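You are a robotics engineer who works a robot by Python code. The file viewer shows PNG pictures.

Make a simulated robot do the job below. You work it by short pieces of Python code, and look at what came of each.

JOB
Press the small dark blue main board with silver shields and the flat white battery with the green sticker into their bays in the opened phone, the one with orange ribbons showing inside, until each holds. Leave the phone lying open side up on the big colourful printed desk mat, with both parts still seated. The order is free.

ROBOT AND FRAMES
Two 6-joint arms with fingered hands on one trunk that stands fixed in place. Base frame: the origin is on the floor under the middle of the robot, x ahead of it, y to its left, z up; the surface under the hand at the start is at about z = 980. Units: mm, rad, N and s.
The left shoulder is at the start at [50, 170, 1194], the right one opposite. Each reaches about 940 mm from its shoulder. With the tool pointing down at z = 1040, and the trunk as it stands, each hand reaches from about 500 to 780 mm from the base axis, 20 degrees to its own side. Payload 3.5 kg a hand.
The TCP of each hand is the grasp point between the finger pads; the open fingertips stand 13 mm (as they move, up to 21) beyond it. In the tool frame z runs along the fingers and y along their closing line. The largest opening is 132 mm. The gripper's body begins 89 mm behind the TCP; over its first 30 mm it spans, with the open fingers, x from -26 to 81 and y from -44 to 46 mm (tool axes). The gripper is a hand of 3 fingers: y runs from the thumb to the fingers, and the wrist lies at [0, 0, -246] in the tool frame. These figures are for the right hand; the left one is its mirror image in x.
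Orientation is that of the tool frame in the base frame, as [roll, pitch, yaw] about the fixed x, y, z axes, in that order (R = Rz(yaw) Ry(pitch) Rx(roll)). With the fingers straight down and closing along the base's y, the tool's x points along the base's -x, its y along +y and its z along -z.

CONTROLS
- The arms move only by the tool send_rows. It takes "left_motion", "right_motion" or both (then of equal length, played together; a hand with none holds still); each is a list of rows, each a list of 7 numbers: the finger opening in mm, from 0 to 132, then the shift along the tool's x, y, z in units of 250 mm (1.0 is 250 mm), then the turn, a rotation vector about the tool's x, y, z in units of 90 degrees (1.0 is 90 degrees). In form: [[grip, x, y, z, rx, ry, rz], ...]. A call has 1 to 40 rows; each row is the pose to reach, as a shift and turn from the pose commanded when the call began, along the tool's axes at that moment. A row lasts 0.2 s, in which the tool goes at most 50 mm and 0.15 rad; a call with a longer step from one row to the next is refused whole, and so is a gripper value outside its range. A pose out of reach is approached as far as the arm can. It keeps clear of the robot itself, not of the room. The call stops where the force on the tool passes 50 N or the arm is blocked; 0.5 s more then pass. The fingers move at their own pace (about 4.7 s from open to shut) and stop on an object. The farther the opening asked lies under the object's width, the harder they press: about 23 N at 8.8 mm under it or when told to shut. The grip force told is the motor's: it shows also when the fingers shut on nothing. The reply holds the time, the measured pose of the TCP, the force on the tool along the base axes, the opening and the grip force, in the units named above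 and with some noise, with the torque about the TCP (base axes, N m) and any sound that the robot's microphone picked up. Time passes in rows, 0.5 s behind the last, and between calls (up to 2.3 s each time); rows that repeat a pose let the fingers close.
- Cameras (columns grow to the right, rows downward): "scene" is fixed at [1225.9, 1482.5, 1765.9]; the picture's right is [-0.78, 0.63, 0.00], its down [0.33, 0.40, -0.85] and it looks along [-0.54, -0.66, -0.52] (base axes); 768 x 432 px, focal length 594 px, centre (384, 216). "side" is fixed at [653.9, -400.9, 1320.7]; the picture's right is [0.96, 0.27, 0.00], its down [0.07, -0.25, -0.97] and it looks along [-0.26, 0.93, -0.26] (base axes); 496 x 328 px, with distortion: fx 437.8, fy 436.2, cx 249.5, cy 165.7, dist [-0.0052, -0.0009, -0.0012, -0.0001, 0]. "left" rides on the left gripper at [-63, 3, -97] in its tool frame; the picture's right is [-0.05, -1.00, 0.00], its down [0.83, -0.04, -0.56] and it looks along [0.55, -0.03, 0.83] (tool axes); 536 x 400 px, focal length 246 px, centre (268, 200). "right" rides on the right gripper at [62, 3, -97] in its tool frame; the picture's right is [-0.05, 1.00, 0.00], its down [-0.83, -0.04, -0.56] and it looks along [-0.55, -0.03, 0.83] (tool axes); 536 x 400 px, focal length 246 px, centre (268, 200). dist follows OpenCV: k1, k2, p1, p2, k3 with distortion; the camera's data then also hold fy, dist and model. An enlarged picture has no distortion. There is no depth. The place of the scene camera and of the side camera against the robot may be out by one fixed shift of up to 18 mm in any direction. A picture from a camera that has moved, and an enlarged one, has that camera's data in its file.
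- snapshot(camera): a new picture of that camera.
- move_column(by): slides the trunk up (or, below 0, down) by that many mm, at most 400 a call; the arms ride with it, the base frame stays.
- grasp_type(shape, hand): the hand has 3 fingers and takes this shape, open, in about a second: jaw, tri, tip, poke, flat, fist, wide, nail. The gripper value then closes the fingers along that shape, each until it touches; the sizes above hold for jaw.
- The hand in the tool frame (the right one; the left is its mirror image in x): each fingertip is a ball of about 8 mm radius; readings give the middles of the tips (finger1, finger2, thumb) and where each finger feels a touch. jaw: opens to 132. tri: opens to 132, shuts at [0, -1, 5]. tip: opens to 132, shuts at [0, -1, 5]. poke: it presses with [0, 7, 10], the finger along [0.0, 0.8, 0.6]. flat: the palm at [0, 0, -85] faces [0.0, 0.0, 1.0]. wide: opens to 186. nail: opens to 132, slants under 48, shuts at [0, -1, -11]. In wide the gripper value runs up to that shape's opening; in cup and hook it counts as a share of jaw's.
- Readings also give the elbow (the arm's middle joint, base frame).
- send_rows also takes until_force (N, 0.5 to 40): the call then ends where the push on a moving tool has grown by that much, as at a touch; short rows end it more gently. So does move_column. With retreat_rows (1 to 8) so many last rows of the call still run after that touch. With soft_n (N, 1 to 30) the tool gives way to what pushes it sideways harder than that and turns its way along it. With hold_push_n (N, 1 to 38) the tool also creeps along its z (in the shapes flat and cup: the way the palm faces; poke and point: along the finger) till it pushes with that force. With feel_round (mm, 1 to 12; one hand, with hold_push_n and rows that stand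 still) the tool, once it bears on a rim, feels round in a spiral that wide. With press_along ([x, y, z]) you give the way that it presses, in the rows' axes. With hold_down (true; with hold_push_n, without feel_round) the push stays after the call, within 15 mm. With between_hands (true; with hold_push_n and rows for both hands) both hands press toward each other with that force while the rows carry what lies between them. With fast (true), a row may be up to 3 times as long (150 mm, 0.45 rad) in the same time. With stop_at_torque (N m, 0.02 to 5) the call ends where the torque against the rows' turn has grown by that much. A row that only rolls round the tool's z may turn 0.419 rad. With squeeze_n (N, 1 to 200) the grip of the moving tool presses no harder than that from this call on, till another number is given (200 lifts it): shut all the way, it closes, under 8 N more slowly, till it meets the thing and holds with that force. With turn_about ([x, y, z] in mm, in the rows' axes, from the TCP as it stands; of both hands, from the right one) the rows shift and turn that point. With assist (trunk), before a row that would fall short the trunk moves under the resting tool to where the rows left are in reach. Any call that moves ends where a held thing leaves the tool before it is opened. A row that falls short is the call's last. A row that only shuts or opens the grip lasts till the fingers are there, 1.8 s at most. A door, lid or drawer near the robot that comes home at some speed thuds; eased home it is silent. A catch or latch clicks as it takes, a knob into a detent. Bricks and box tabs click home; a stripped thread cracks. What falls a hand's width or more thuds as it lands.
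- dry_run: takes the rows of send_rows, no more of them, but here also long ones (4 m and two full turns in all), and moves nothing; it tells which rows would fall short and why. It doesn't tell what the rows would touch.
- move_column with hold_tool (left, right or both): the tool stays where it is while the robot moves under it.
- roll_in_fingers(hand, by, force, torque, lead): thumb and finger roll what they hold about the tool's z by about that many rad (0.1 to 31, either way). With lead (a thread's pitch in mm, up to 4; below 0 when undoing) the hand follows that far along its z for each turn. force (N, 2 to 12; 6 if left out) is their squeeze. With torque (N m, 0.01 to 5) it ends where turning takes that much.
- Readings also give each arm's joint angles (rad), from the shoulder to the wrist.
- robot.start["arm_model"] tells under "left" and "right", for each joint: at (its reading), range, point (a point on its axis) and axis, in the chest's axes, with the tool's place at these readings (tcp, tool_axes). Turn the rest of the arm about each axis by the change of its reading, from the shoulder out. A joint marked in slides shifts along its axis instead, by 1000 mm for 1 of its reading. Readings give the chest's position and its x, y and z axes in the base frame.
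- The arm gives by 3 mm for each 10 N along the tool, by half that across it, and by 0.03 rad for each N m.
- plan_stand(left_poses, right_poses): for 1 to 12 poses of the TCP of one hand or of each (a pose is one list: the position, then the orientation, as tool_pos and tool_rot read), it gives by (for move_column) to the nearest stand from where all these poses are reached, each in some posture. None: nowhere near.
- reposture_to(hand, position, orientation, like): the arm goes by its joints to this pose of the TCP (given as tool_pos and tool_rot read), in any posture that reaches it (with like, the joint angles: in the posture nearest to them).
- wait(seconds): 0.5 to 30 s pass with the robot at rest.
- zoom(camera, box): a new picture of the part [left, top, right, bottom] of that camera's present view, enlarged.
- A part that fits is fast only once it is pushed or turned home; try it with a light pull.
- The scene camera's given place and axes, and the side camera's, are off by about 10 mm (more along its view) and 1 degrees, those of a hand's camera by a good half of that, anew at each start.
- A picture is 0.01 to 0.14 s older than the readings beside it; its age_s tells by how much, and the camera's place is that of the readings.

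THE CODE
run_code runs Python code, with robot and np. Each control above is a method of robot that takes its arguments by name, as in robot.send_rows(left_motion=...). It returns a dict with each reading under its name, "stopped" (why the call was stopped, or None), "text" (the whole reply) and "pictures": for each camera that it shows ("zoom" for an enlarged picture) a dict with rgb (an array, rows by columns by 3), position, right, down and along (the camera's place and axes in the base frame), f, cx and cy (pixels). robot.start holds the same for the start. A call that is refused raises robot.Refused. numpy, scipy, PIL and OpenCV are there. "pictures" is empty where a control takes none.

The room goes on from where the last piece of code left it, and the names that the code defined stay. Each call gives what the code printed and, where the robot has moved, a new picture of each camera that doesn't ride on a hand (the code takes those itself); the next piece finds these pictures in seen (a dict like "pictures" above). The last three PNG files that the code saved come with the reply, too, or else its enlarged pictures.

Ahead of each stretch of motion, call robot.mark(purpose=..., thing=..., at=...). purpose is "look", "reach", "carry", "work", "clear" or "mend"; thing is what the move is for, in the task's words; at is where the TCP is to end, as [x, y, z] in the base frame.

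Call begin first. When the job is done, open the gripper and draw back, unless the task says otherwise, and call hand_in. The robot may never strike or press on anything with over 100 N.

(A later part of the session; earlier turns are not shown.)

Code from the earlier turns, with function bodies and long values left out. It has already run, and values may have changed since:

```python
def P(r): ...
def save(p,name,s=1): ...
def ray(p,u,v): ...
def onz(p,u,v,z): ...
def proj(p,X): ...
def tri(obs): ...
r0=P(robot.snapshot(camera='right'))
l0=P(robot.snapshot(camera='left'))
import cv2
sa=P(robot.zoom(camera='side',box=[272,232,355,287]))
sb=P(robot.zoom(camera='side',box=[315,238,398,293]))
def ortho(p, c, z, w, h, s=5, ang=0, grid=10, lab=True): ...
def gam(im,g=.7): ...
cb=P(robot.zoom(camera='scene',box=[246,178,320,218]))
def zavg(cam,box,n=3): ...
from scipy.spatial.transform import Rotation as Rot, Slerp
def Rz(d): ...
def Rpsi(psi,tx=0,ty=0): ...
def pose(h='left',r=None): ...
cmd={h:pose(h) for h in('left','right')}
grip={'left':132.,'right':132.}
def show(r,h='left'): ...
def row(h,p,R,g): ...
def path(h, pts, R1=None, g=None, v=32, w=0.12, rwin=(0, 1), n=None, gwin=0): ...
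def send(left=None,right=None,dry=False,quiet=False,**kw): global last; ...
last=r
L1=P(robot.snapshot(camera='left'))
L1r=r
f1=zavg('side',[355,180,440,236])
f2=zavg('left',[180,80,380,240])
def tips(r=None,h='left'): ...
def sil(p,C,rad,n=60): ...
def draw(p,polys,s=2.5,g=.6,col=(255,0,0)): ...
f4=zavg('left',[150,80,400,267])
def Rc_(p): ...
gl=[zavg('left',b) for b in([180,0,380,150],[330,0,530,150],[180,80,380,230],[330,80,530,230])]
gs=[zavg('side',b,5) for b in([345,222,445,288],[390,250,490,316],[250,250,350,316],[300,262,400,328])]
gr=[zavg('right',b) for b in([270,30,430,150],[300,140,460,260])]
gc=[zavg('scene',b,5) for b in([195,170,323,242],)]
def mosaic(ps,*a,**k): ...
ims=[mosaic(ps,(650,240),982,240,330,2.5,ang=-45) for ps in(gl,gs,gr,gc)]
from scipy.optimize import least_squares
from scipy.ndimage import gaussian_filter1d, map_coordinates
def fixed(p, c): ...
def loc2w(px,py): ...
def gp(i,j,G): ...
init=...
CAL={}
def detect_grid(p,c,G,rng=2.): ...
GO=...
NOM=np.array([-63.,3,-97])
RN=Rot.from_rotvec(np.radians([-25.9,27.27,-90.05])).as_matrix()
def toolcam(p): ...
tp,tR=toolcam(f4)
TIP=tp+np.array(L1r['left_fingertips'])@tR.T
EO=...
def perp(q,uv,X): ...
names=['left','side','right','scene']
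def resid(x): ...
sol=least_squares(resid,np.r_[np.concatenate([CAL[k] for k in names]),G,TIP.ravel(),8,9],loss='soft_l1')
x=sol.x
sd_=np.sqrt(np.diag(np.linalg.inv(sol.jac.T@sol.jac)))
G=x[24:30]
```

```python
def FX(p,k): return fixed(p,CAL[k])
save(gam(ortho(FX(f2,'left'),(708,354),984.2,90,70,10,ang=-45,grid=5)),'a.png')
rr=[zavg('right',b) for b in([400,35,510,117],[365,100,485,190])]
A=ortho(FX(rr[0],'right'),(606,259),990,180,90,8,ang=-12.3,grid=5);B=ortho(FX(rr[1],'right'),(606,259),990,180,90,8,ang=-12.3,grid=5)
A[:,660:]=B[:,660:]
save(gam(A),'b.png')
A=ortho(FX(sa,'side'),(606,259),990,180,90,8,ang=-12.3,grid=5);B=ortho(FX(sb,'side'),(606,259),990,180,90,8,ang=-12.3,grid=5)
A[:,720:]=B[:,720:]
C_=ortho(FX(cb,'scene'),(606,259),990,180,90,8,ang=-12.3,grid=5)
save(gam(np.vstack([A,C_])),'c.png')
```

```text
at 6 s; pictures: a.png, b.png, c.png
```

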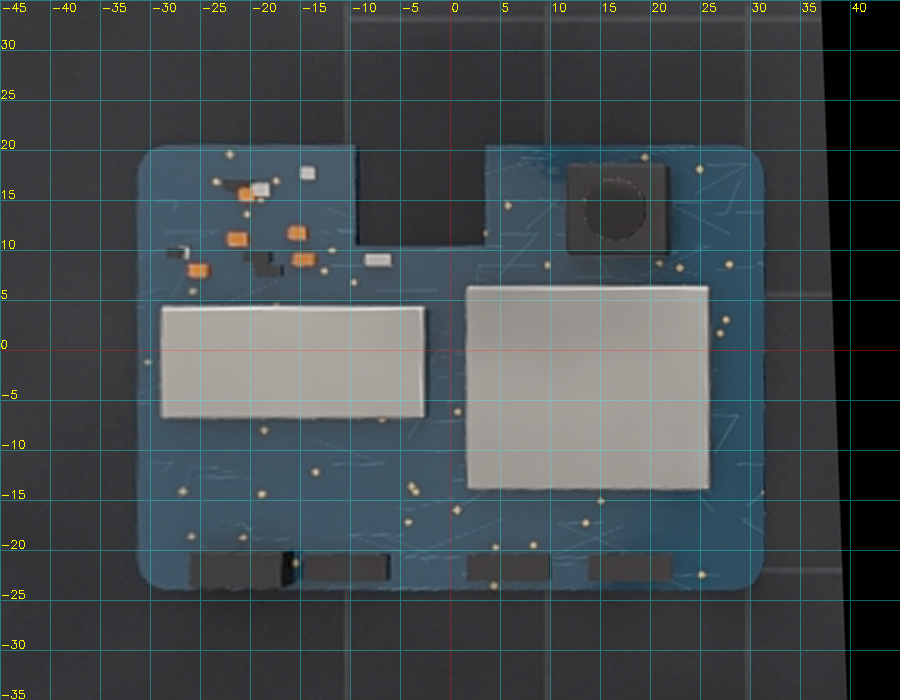

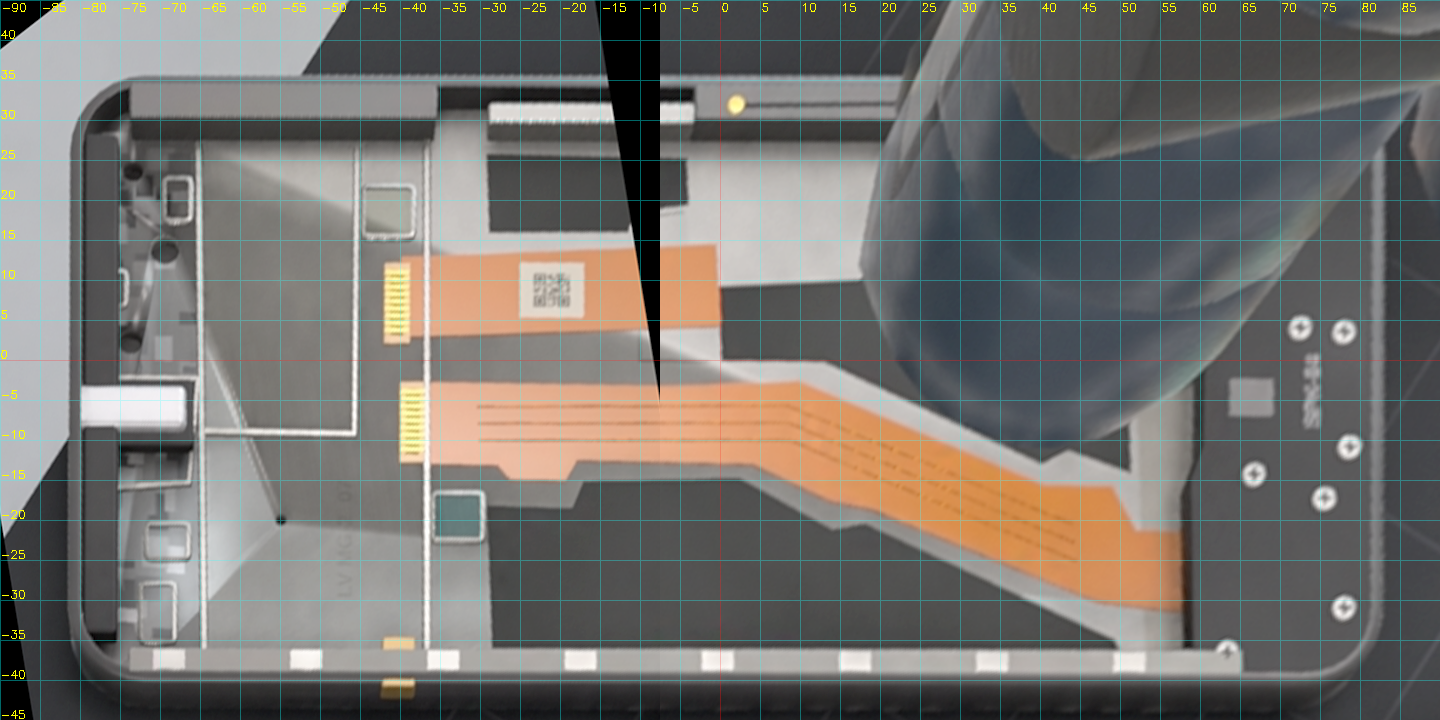

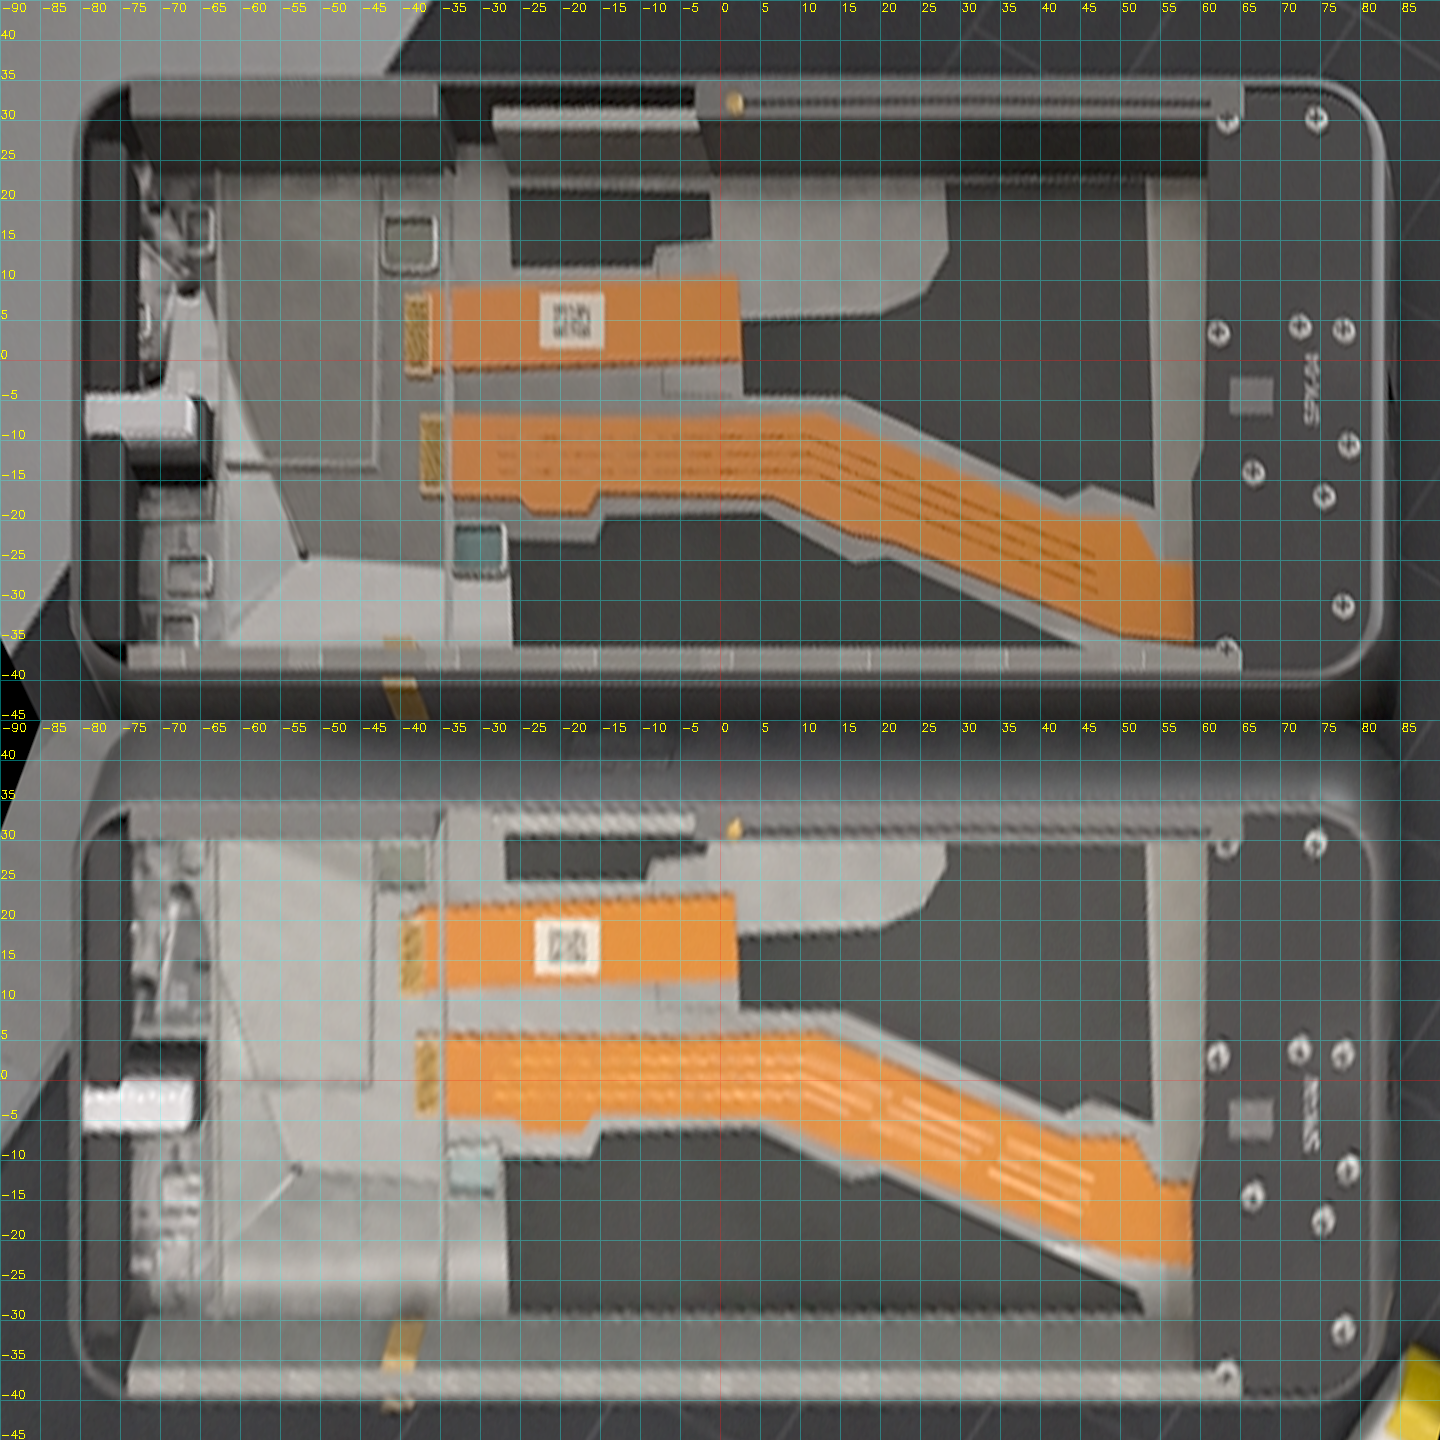

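```python
def fr(c,ang): return lambda x,y,z: np.array([c[0],c[1],0])+Rz(ang)@np.array([x,y,z],float)
BO=fr((708,354),-45); PH=fr((606,259),-12.3)
def where(pr=True):
    p=P(robot.snapshot(camera='left')); t,R=toolcam(p)
    if pr: print('tool by camera',t,'minus cmd',t-cmd['left'][0],np.degrees(Rot.from_matrix(R@cmd['left'][1].T).as_rotvec()))
    return t,R
def sync():
    t,R=where(); cmd['left']=(t,cmd['left'][1])
def still(n,g=None,h='left'): return [(cmd[h][0],cmd[h][1],grip[h] if g is None else g)]*n
sync()
T=BO(-2.7,-1.25,986.0)
robot.mark(purpose='reach',thing='main board',at=[float(T[0]),float(T[1]),982.5])
send(path('left',[T+[0,0,20],T],v=14))
where()
send(still(4),hold_push_n=3); sync()
f1=zavg('side',[355,205,440,261]); save(gam(f1['rgb'],.55),'a.png',2.5)
f2=zavg('left',[160,100,380,264]); save(gam(f2['rgb'],.55),'b.png',2)
print(last['text'])
```

```text
tool by camera [ 710.349  349.005 1030.822] minus cmd [ 0.349 -0.995  0.822] [ 0.136 -0.221 -0.059]
stopped: None t 7.7
{'tool_pos': [705.3, 356.3, 985.8], 'tool_rot': [3.138, 0.001, 2.356], 'contact_force': [-0.4, 0.4, 0.4], 'ft_torque': [0.01, 0.0, -0.01], 'grip_width': 48.7, 'grip_force': 0.1, 'shape': 'nail', 'fingertips': [[-12.2, 31.3, -10.7], [12.2, 32.5, -11.3], [-0.1, -33.7, -12.3]], 'joint angles': [0.276, 1.627, 0.0, 0.262, 0.0, -1.623, 0.51], "joints allow a turn about the tool's z of": [3.491, -2.443]}
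{'trunk travel left (down, up)': [-679.0, 31.0], 'chest position': [0.9, -0.5, 1193.0]}
cmd [705.207 355.025 986.   ] err [ 0.093  1.275 -0.2  ] [ 0.105 -0.186 -0.011]
tool by camera [705.305 355.757 984.831] minus cmd [ 0.098  0.731 -1.169] [ 0.018 -0.225 -0.124]
stopped: None t 8.9
{'tool_pos': [704.8, 354.7, 980.4], 'tool_rot': [3.138, 0.001, 2.356], 'contact_force': [-0.4, 0.0, -0.2], 'mean force': [0.21, 0.12, -0.21], 'ft_torque': [-0.01, -0.01, -0.01], 'grip_width': 48.7, 'grip_force': 0.1, 'shape': 'nail', 'fingertips': [[-12.2, 31.3, -10.7], [12.2, 32.5, -11.3], [-0.1, -33.7, -12.3]], 'joint angles': [0.274, 1.62, 0.0, 0.26, 0.0, -1.616, 0.51], "joints allow a turn about the tool's z of": [3.491, -2.443]}
{'trunk travel left (down, up)': [-679.0, 31.0], 'chest position': [0.9, -0.5, 1193.0]}
cmd [704.8 354.7 980.4] err [0. 0. 0.] [ 0.105 -0.186 -0.011]
tool by camera [704.646 354.095 980.419] minus cmd [-0.154 -0.605  0.019] [ 0.065 -0.036 -0.073]
time_s: 8.9
left_tool_pos: [704.8, 354.7, 980.4]
left_tool_rot: [3.138, 0.001, 2.356]
left_contact_force: [-0.4, 0.0, -0.2]
left_mean force: [0.21, 0.12, -0.21]
left_ft_torque: [-0.01, -0.01, -0.01]
left_grip_width: 48.7
left_grip_force: 0.1
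left_shape: nail
left_fingertips: [[-12.2, 31.3, -10.7], [12.2, 32.5, -11.3], [-0.1, -33.7, -12.3]]
left_joint angles: [0.274, 1.62, 0.0, 0.26, 0.0, -1.616, 0.51]
left_elbow: [607.8, 327.4, 1223.6]
right_tool_pos: [563.7, 56.4, 1202.7]
right_tool_rot: [-3.139, -0.001, -3.141]
right_contact_force: [-0.1, -0.4, -0.9]
right_mean force: [0.06, 0.25, 0.07]
right_ft_torque: [0.01, 0.02, 0.01]
right_grip_width: 131.6
right_grip_force: 0.0
right_shape: jaw
right_fingertips: [[11.7, 73.2, 4.8], [-11.9, 73.2, 5.1], [0.4, -74.8, 3.7]]
right_joint angles: [-0.415, 1.998, 0.0, 0.197, -0.002, -1.998, -1.157]
right_elbow: [478.1, 17.1, 1408.8]
left joints allow a turn about the tool's z of: [3.491, -2.443]
trunk travel left (down, up): [-679.0, 31.0]
chest position: [0.9, -0.5, 1193.0]
chest axes: [[1.0, 0.0, -0.0003], [0.0, 1.0, -0.0005], [0.0003, 0.0005, 1.0]]
at 9 s; pictures: scene, side, a.png, b.png
```

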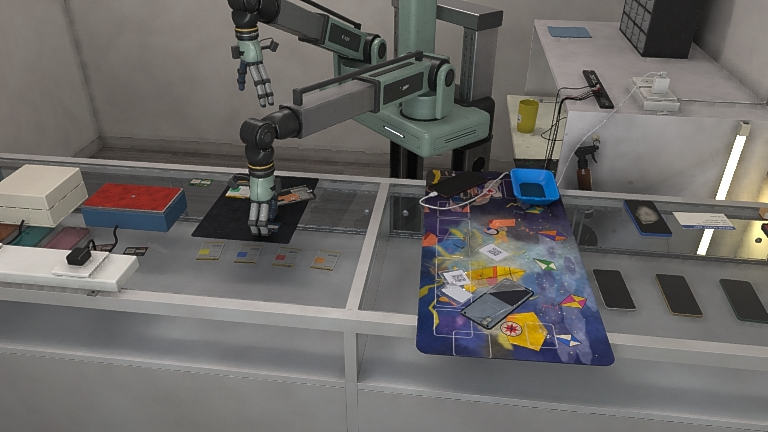

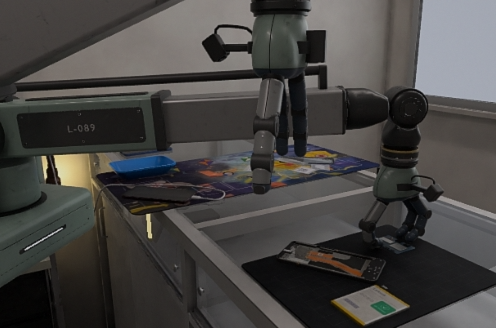

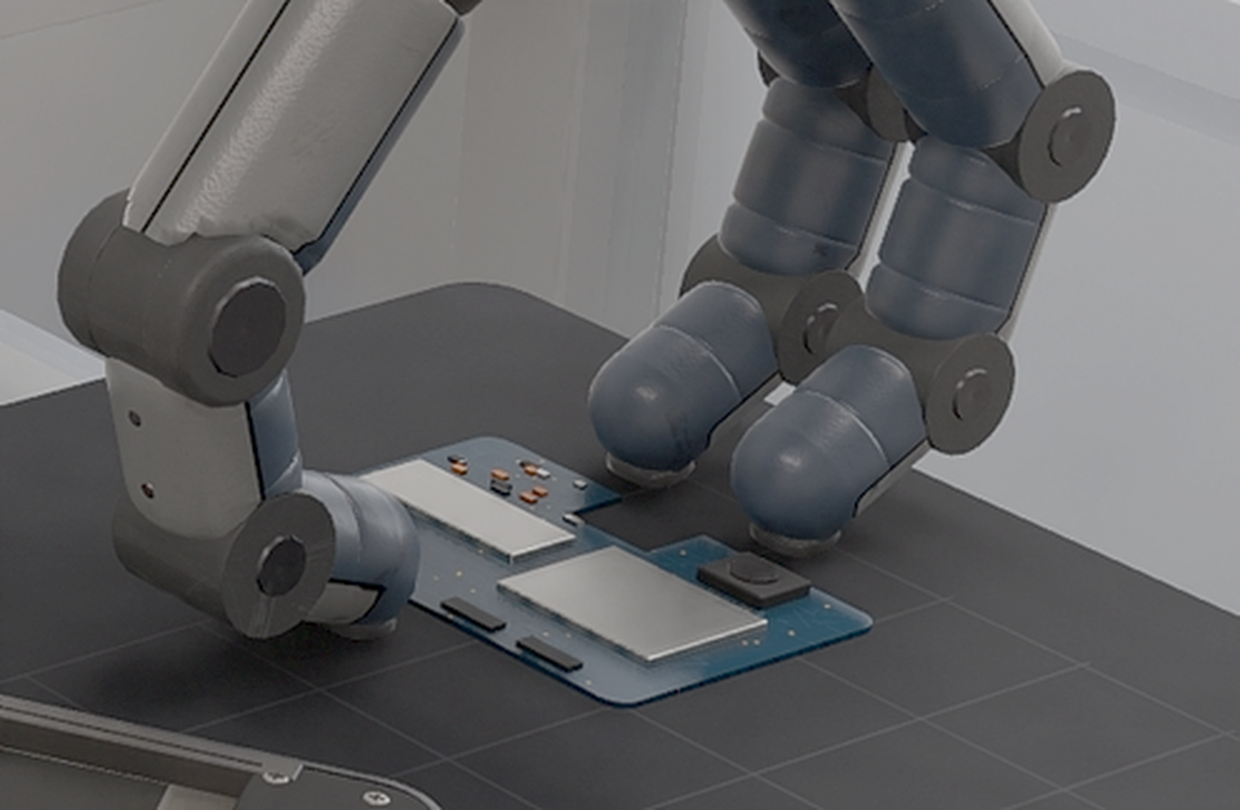

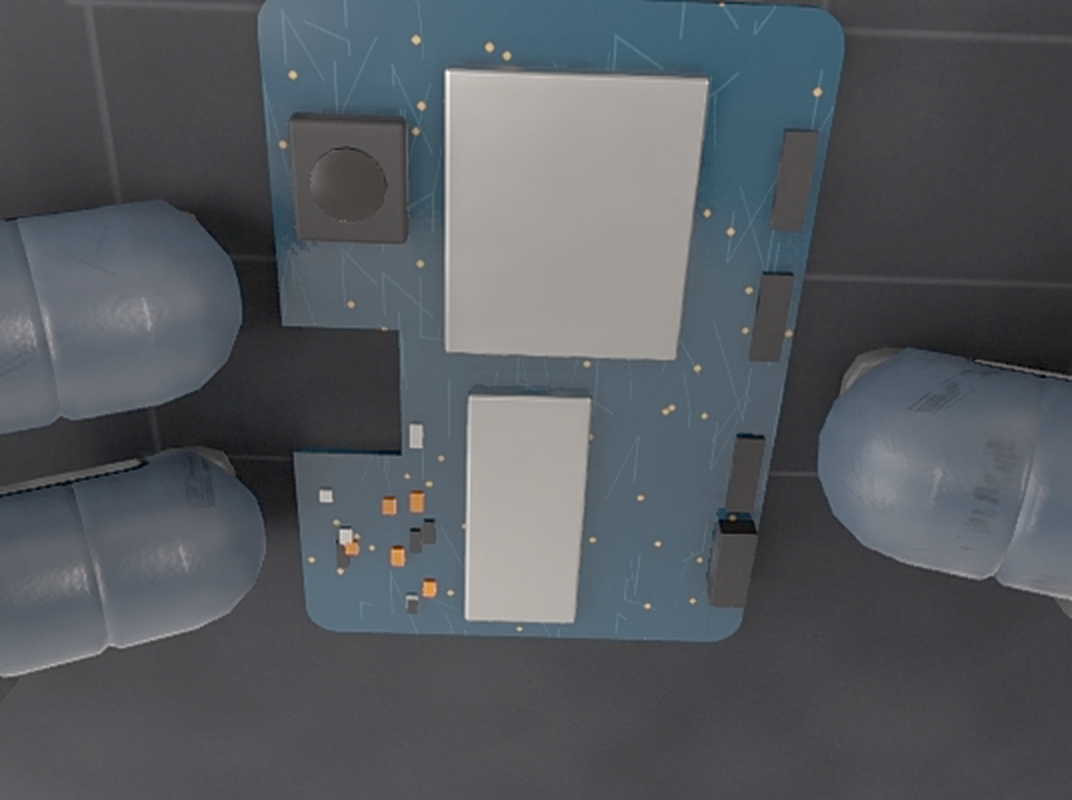

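```python
gl2=[zavg('left',b) for b in([100,0,320,164],[280,0,500,164],[160,60,400,240])]
ob=[(p,ij,uv) for p in gl2 for ij,uv in detect_grid(p,CAL['left'],G,2.5)]; print(len(ob))
GO+=[('left',)+o for o in ob]
def key(p): return tuple(np.round(p['position'],1))
def bundle():
    global G
    keys=sorted({key(p) for k,p,_,_ in GO if k=='left'})
    def resid(x):
        C={k:x[6*i:6*i+6] for i,k in enumerate(names)}; g=x[24:30]; T=x[30:39].reshape(3,3); rad=x[[39,39,40]]; r=[]; F={}
        E={kk:x[41+6*i:47+6*i] for i,kk in enumerate(keys)}
        def cam(k,p):
            if id(p) not in F: F[id(p)]=fixed(p,C[k]+(E[key(p)] if k=='left' else 0))
            return F[id(p)]
        for k,p,ij,uv in GO: r.append(perp(cam(k,p),uv,gp(*ij,g))/.06)
        for k,p,i,pts in EO:
            for u in pts:
                o,d=ray(cam(k,p),*(np.array(u)/2.5)); r.append([(np.linalg.norm(np.cross(T[i]-o,d))-rad[i])/.25])
        r.append((T-TIP).ravel()/.6)
        for e in E.values(): r+=[e[:3]/.1,e[3:]/.03]
        for k,sp,sr in(('left',5,.5),('side',10,1),('right',5,.5),('scene',15,1)): r+= [C[k][:3]/sp,C[k][3:]/sr]
        return np.concatenate(r)
    sol=least_squares(resid,np.r_[np.concatenate([CAL[k] for k in names]),G,TIP.ravel(),8,9,np.zeros(6*len(keys))],loss='soft_l1')
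    x=sol.x; sd_=np.sqrt(np.diag(np.linalg.inv(sol.jac.T@sol.jac)))
    for i,k in enumerate(names): CAL[k]=x[6*i:6*i+6]; print(k,CAL[k],sd_[6*i:6*i+6])
    G=x[24:30]; print(G,sd_[24:30],x[30:39].reshape(3,3)-TIP,x[39:41],x[41:].reshape(-1,6),np.sqrt(np.mean(sol.fun**2)))
bundle()
```

```text
6
left [-1.336  8.23   3.954 -0.321 -0.087  0.758] [0.668 0.463 0.509 0.108 0.174 0.241]
side [  3.736  -7.165 -10.787  -0.317  -0.498   0.237] [3.685 0.618 2.852 0.012 0.273 0.076]
right [-1.206 -0.566  0.546 -0.251  0.08   0.024] [1.471 1.334 1.429 0.028 0.163 0.237]
scene [  9.576   8.537 -29.941  -0.06   -1.084  -1.048] [6.281 1.    5.012 0.016 0.242 0.148]
[723.972 385.622 982.609 -44.889  20.393  28.053] [0.427 0.59  0.453 0.283 0.069 0.094] [[ 0.175  0.783  0.233]
 [ 0.023 -0.842  0.022]
 [-0.181 -0.049 -0.269]] [7.917 9.347] [[-0.25   0.076 -0.019 -0.007 -0.017 -0.014]
 [ 0.24  -0.073  0.02   0.006  0.016  0.016]] 0.7353700149846896
at 9 s; pictures: 109_zoom.png, 110_zoom.png, 111_zoom.png
```

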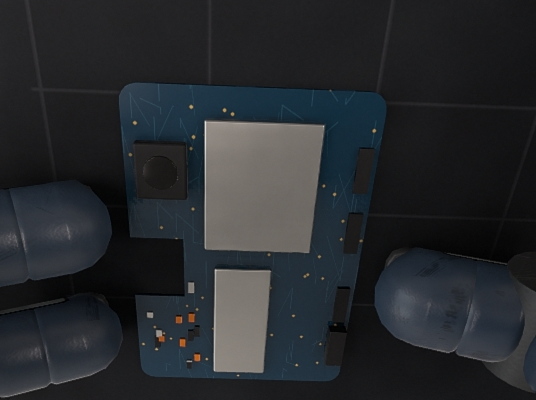

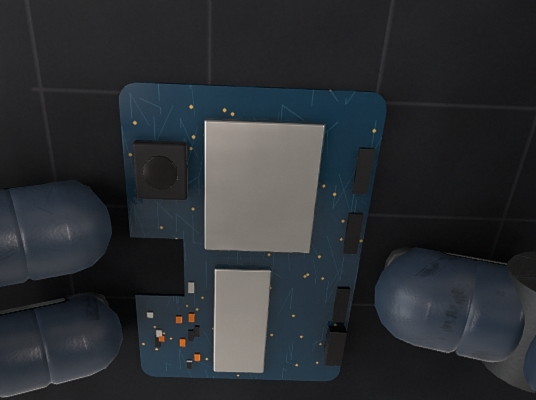

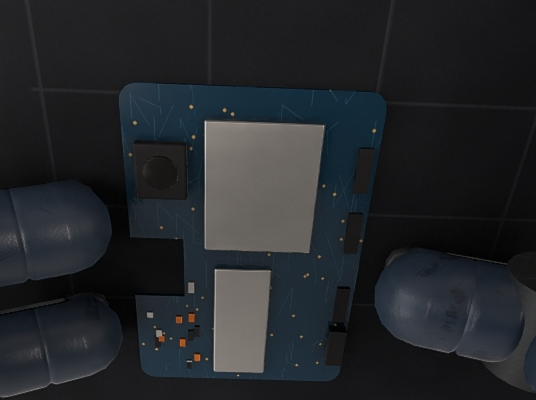

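```python
Btpl=gl2[2]
r=send(still(5),hold_push_n=3); sync()
if r['left_mean force'][2]>0.8 or r['left_contact_force'][2]>1.8:
    send(still(3,0),hold_push_n=3,squeeze_n=5); sync()
f1=zavg('side',[355,205,440,261]); save(gam(f1['rgb'],.55),'a.png',2.5)
f2=zavg('left',[160,80,380,244]); save(gam(f2['rgb'],.55),'b.png',2)
```

```text
stopped: None t 10.2
{'tool_pos': [704.8, 354.7, 979.9], 'tool_rot': [3.136, 0.001, 2.356], 'contact_force': [0.4, 0.4, 4.3], 'mean force': [-0.06, 0.21, 2.3], 'ft_torque': [0.08, -0.06, 0.0], 'grip_width': 48.4, 'grip_force': 0.0, 'shape': 'nail', 'fingertips': [[-12.2, 31.3, -10.7], [12.2, 32.5, -11.3], [-0.1, -33.7, -12.3]], 'touch': [[-10.7, 28.3, -3.1], [11.1, 27.7, -3.0], None], 'joint angles': [0.274, 1.62, 0.0, 0.26, -0.002, -1.614, 0.51], "joints allow a turn about the tool's z of": [3.491, -2.443]}
{'trunk travel left (down, up)': [-679.0, 31.0], 'chest position': [0.7, -0.7, 1192.9]}
cmd [704.8 354.7 979.9] err [0. 0. 0.] [ 0.186 -0.267 -0.011]
tool by camera [704.803 354.122 979.899] minus cmd [ 0.003 -0.578 -0.001] [ 0.132 -0.122 -0.088]
stopped: None t 11.7
{'tool_pos': [705.0, 354.6, 980.9], 'tool_rot': [3.138, 0.001, 2.356], 'contact_force': [0.8, 1.5, 2.2], 'mean force': [1.02, 0.89, 2.7], 'ft_torque': [0.03, 0.0, 0.03], 'grip_width': 37.1, 'grip_force': 5.1, 'shape': 'nail', 'fingertips': [[-11.4, 26.4, -10.7], [12.7, 25.7, -10.2], [-0.3, -28.1, -10.8]], 'touch': [[-10.6, 21.9, -3.0], [12.0, 22.2, -2.9], [0.3, -23.6, -3.8]], 'joint angles': [0.276, 1.62, 0.0, 0.26, 0.0, -1.616, 0.508], "joints allow a turn about the tool's z of": [3.491, -2.443]}
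{'trunk travel left (down, up)': [-679.0, 31.0], 'chest position': [0.7, -0.5, 1193.0]}
cmd [705.  354.6 980.9] err [0. 0. 0.] [ 0.105 -0.186 -0.011]
tool by camera [704.986 354.571 979.653] minus cmd [-0.014 -0.029 -1.247] [-0.091 -0.098 -0.122]
at 12 s; pictures: scene, side, a.png, b.png
```

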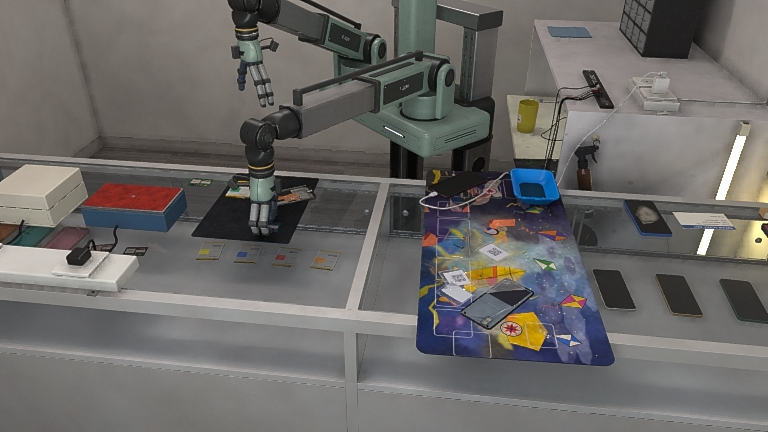

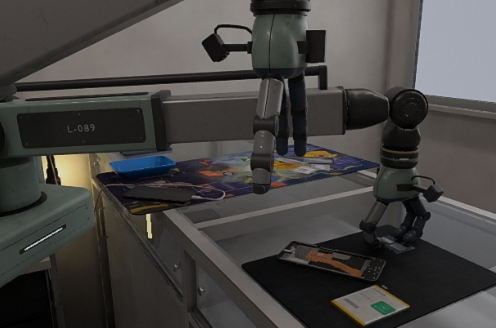

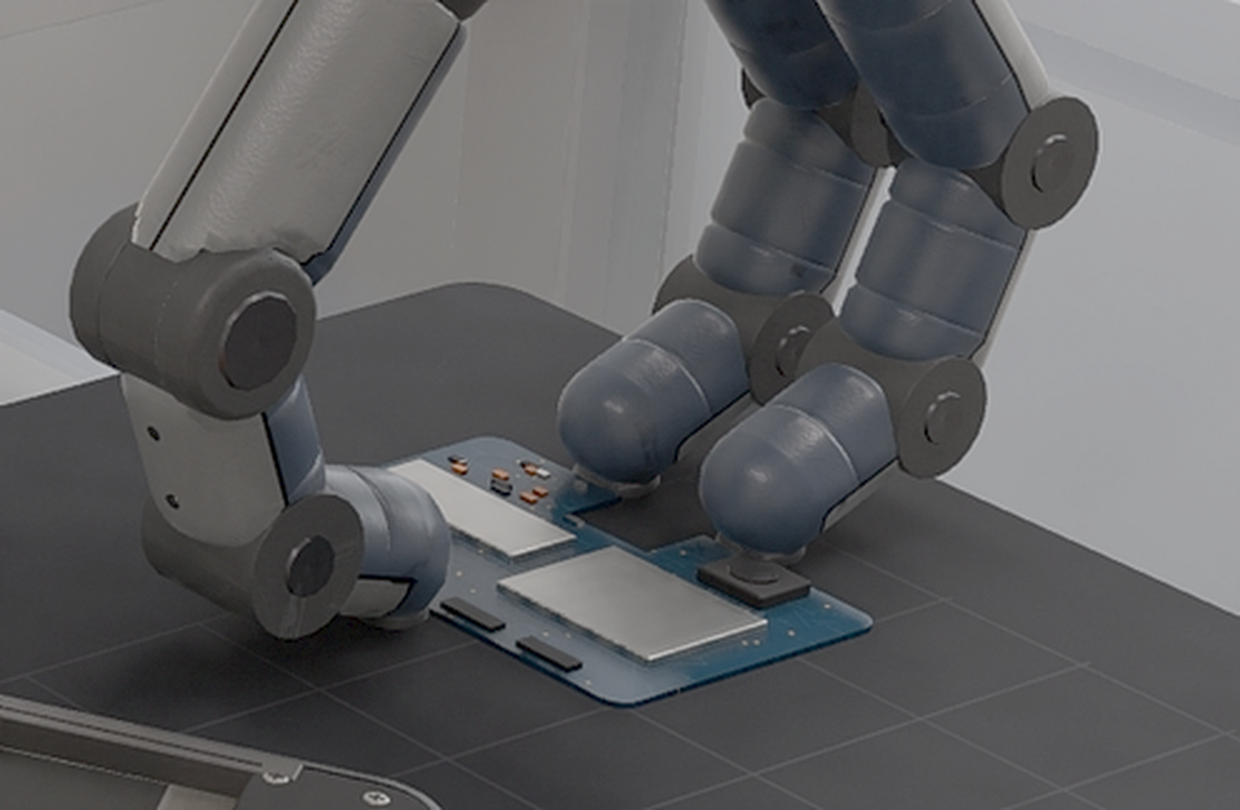

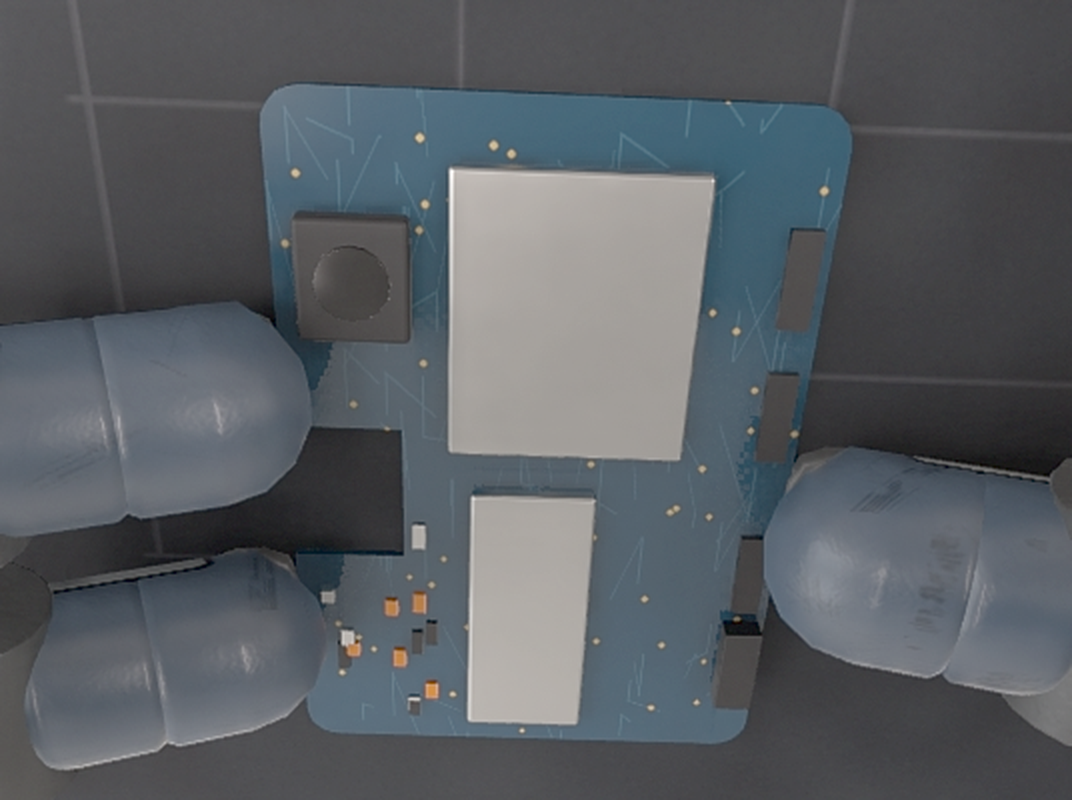

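```python
ZR=989.4; PC=(604.3,254.7); PA=-12.2
A=ortho(FX(rr[0],'right'),PC,ZR,180,90,8,ang=PA,grid=5);B=ortho(FX(rr[1],'right'),PC,ZR,180,90,8,ang=PA,grid=5)
A[:,660:]=B[:,660:]; A0=A
A=ortho(FX(sa,'side'),PC,ZR,180,90,8,ang=PA,grid=5);B=ortho(FX(sb,'side'),PC,ZR,180,90,8,ang=PA,grid=5)
A[:,720:]=B[:,720:]
save(gam(np.vstack([A0,A])),'a.png')
save(gam(np.vstack([ortho(FX(cb,'scene'),PC,ZR,180,90,8,ang=PA,grid=5),mosaic([FX(p,'left') for p in(gl[1],gl[3])],PC,ZR,180,90,8,ang=PA)])),'b.png')
save(gam(ortho(FX(Btpl,'left'),(706.7,352.6),983.5,80,60,12,ang=-44.9,grid=5)),'c.png')
```

```text
at 12 s; pictures: a.png, b.png, c.png
```

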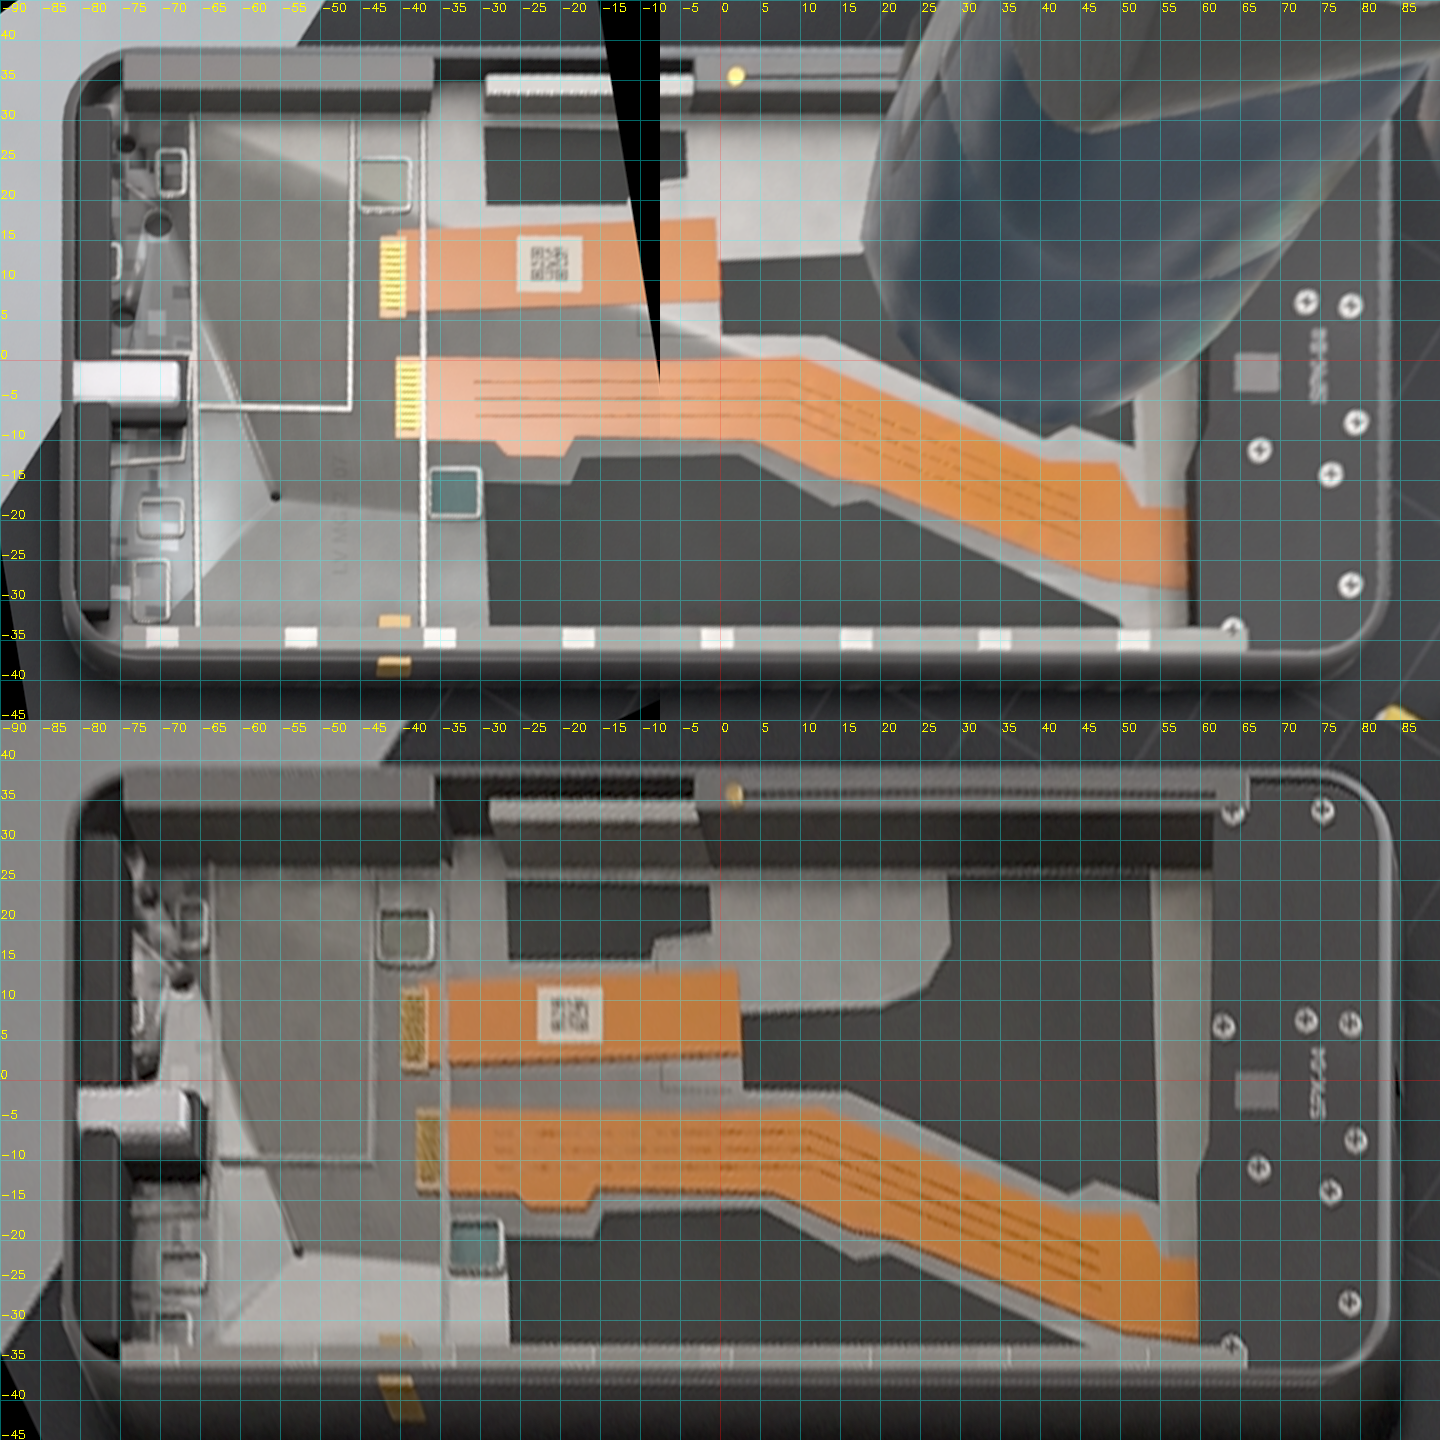

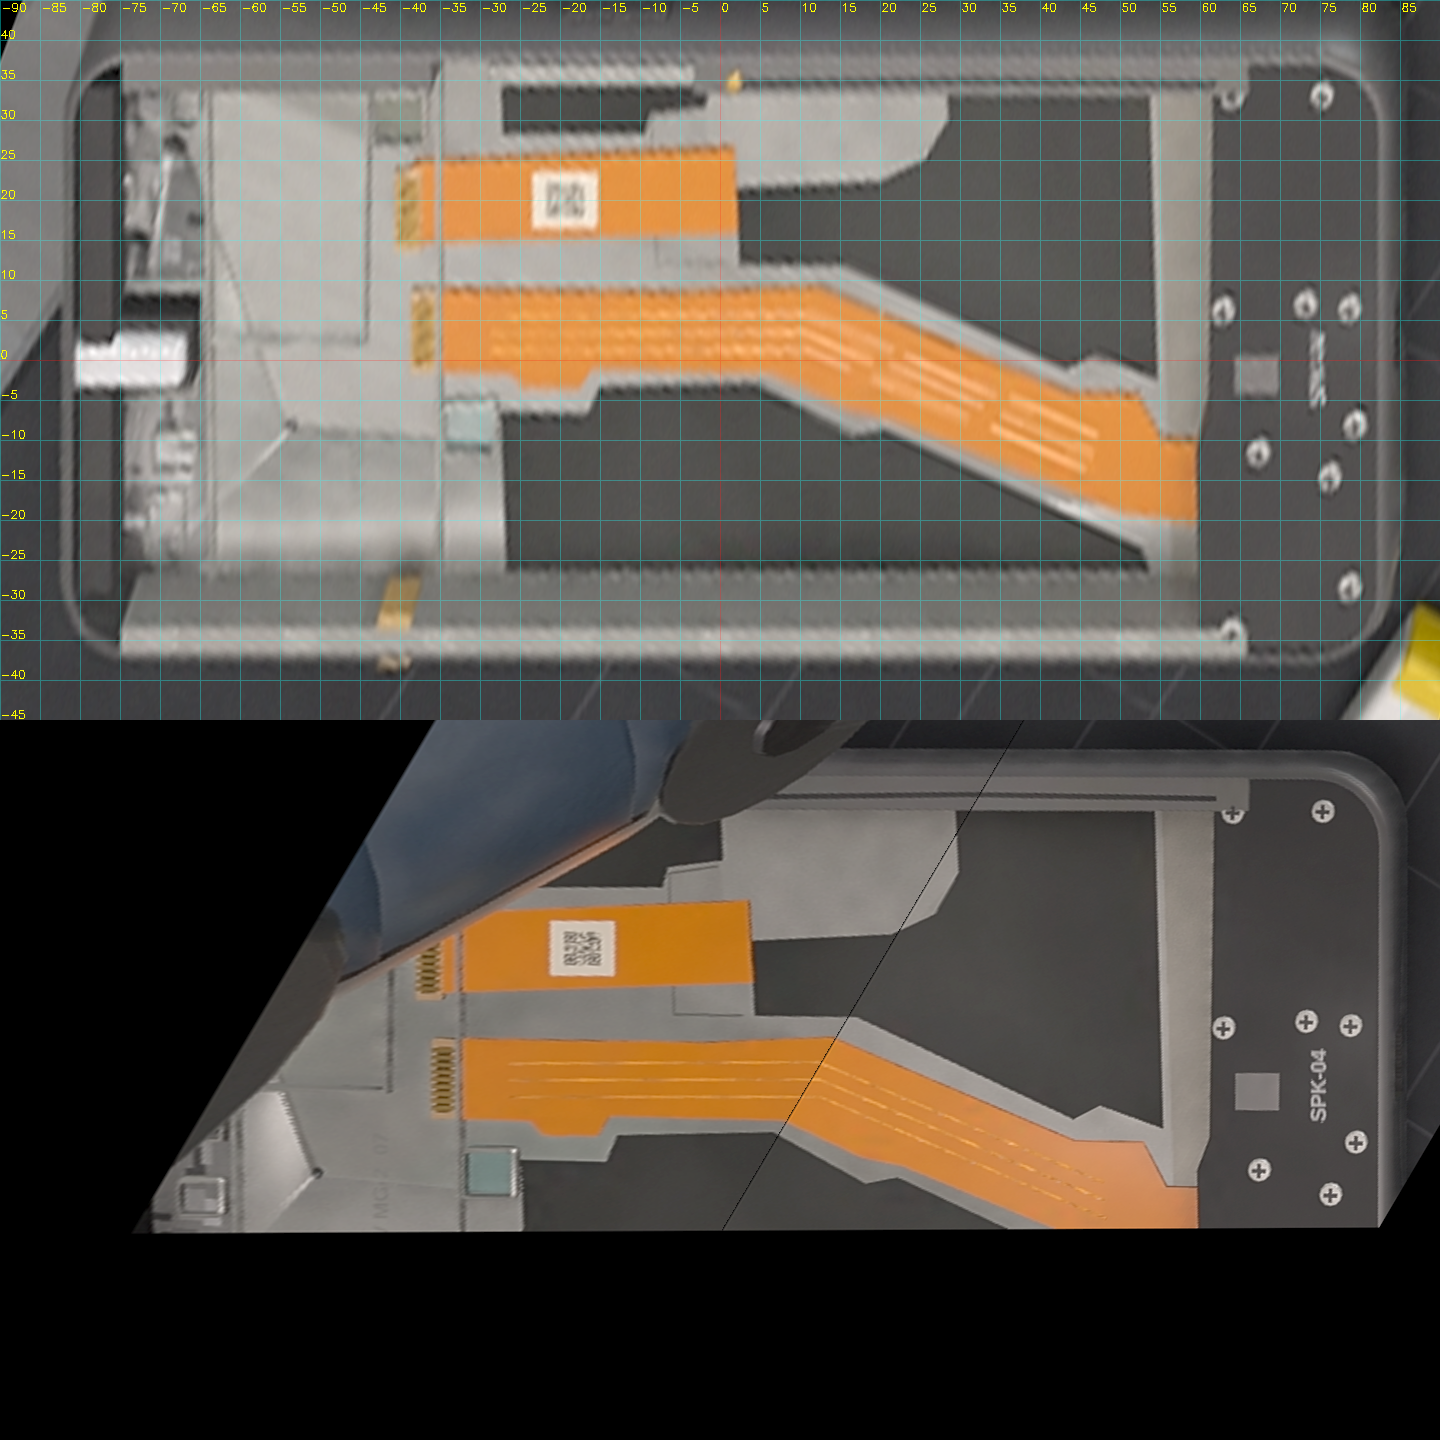

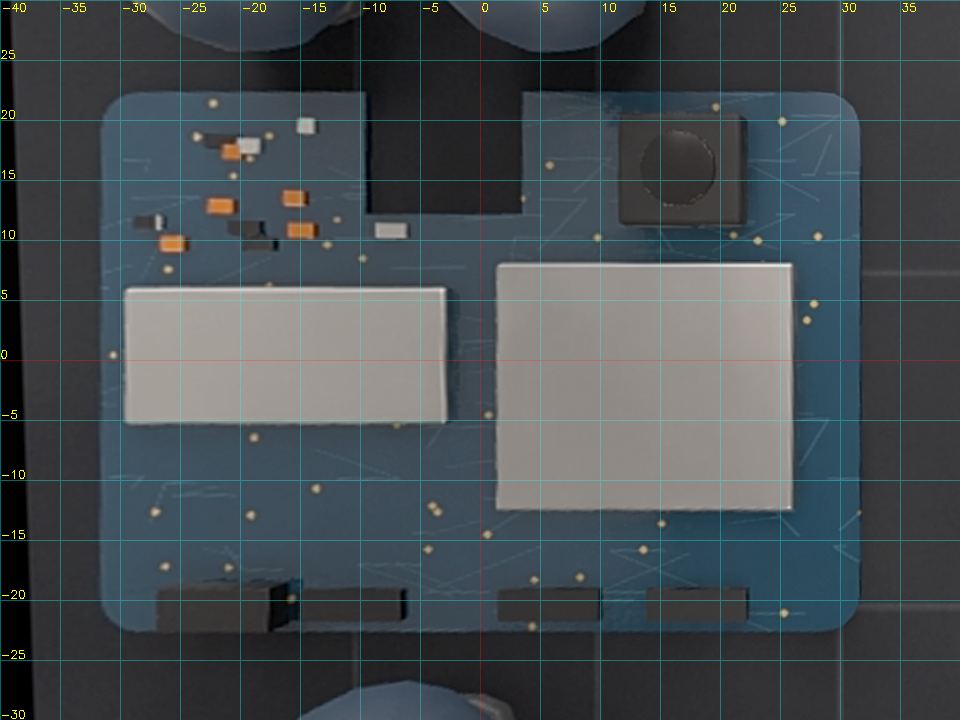

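```python
PH=fr(PC,PA)
def chain(first,*a,h='left',**k):
    keep=cmd[h],grip[h]; cmd[h]=(np.array(first[-1][0]),first[-1][1]); grip[h]=first[-1][2]
    out=first+path(h,*a,**k); cmd[h],grip[h]=keep; return out
p0,R_=cmd['left']
T=PH(-51.5,-2.4,993)
up=[(p0+[0,0,d],R_,0) for d in(4,11,19)]
ps=chain(up,[p0+[-10,-5,45],T+[0,0,35],T],Rpsi(77.6,tx=-2.5),w=.13)
send(ps,dry=True)
robot.mark(purpose='carry',thing='main board',at=[float(v) for v in PH(-51.5,-2.4,984.5)])
send(ps); where()
f1=zavg('side',[262,212,347,268]); save(gam(f1['rgb'],.55),'a.png',2.5)
f2=zavg('left',[160,60,420,254]); save(gam(f2['rgb'],.55),'b.png',2.5)
```

```text
27 every row is in reach
left fingertips at the last pose, as now bent (base frame): [[532.0, 281.0, 1004.0], [526.0, 257.0, 1004.0], [582.0, 258.0, 1003.0]]
stopped: stopped in row 5 (left hand): the held thing left the tool; the commanded pose is now the measured one t 13.1
{'tool_pos': [703.8, 354.3, 999.2], 'tool_rot': [3.141, 0.002, 2.386], 'contact_force': [-0.4, 0.2, -0.4], 'ft_torque': [0.0, -0.02, 0.01], 'grip_width': 25.0, 'grip_force': 0.1, 'shape': 'nail', 'fingertips': [[-11.9, 18.6, -10.6], [11.7, 19.2, -11.0], [0.3, -21.3, -12.3]], 'joint angles': [0.274, 1.648, 0.0, 0.26, 0.0, -1.644, 0.543], "joints allow a turn about the tool's z of": [3.491, -2.443]}
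{'trunk travel left (down, up)': [-679.0, 31.0], 'chest position': [0.8, -0.5, 1193.0], 'stopped in row 5 (left hand)': 'the held thing left the tool; the commanded pose is now the measured one'}
cmd [703.8 354.3 999.2] err [0. 0. 0.] [  -2.817   -1.015 -120.873]
tool by camera [ 703.679  355.359 1000.068] minus cmd [-0.121  1.059  0.868] [  -2.594   -0.941 -120.864]
at 14 s; pictures: scene, side, a.png, b.png
```

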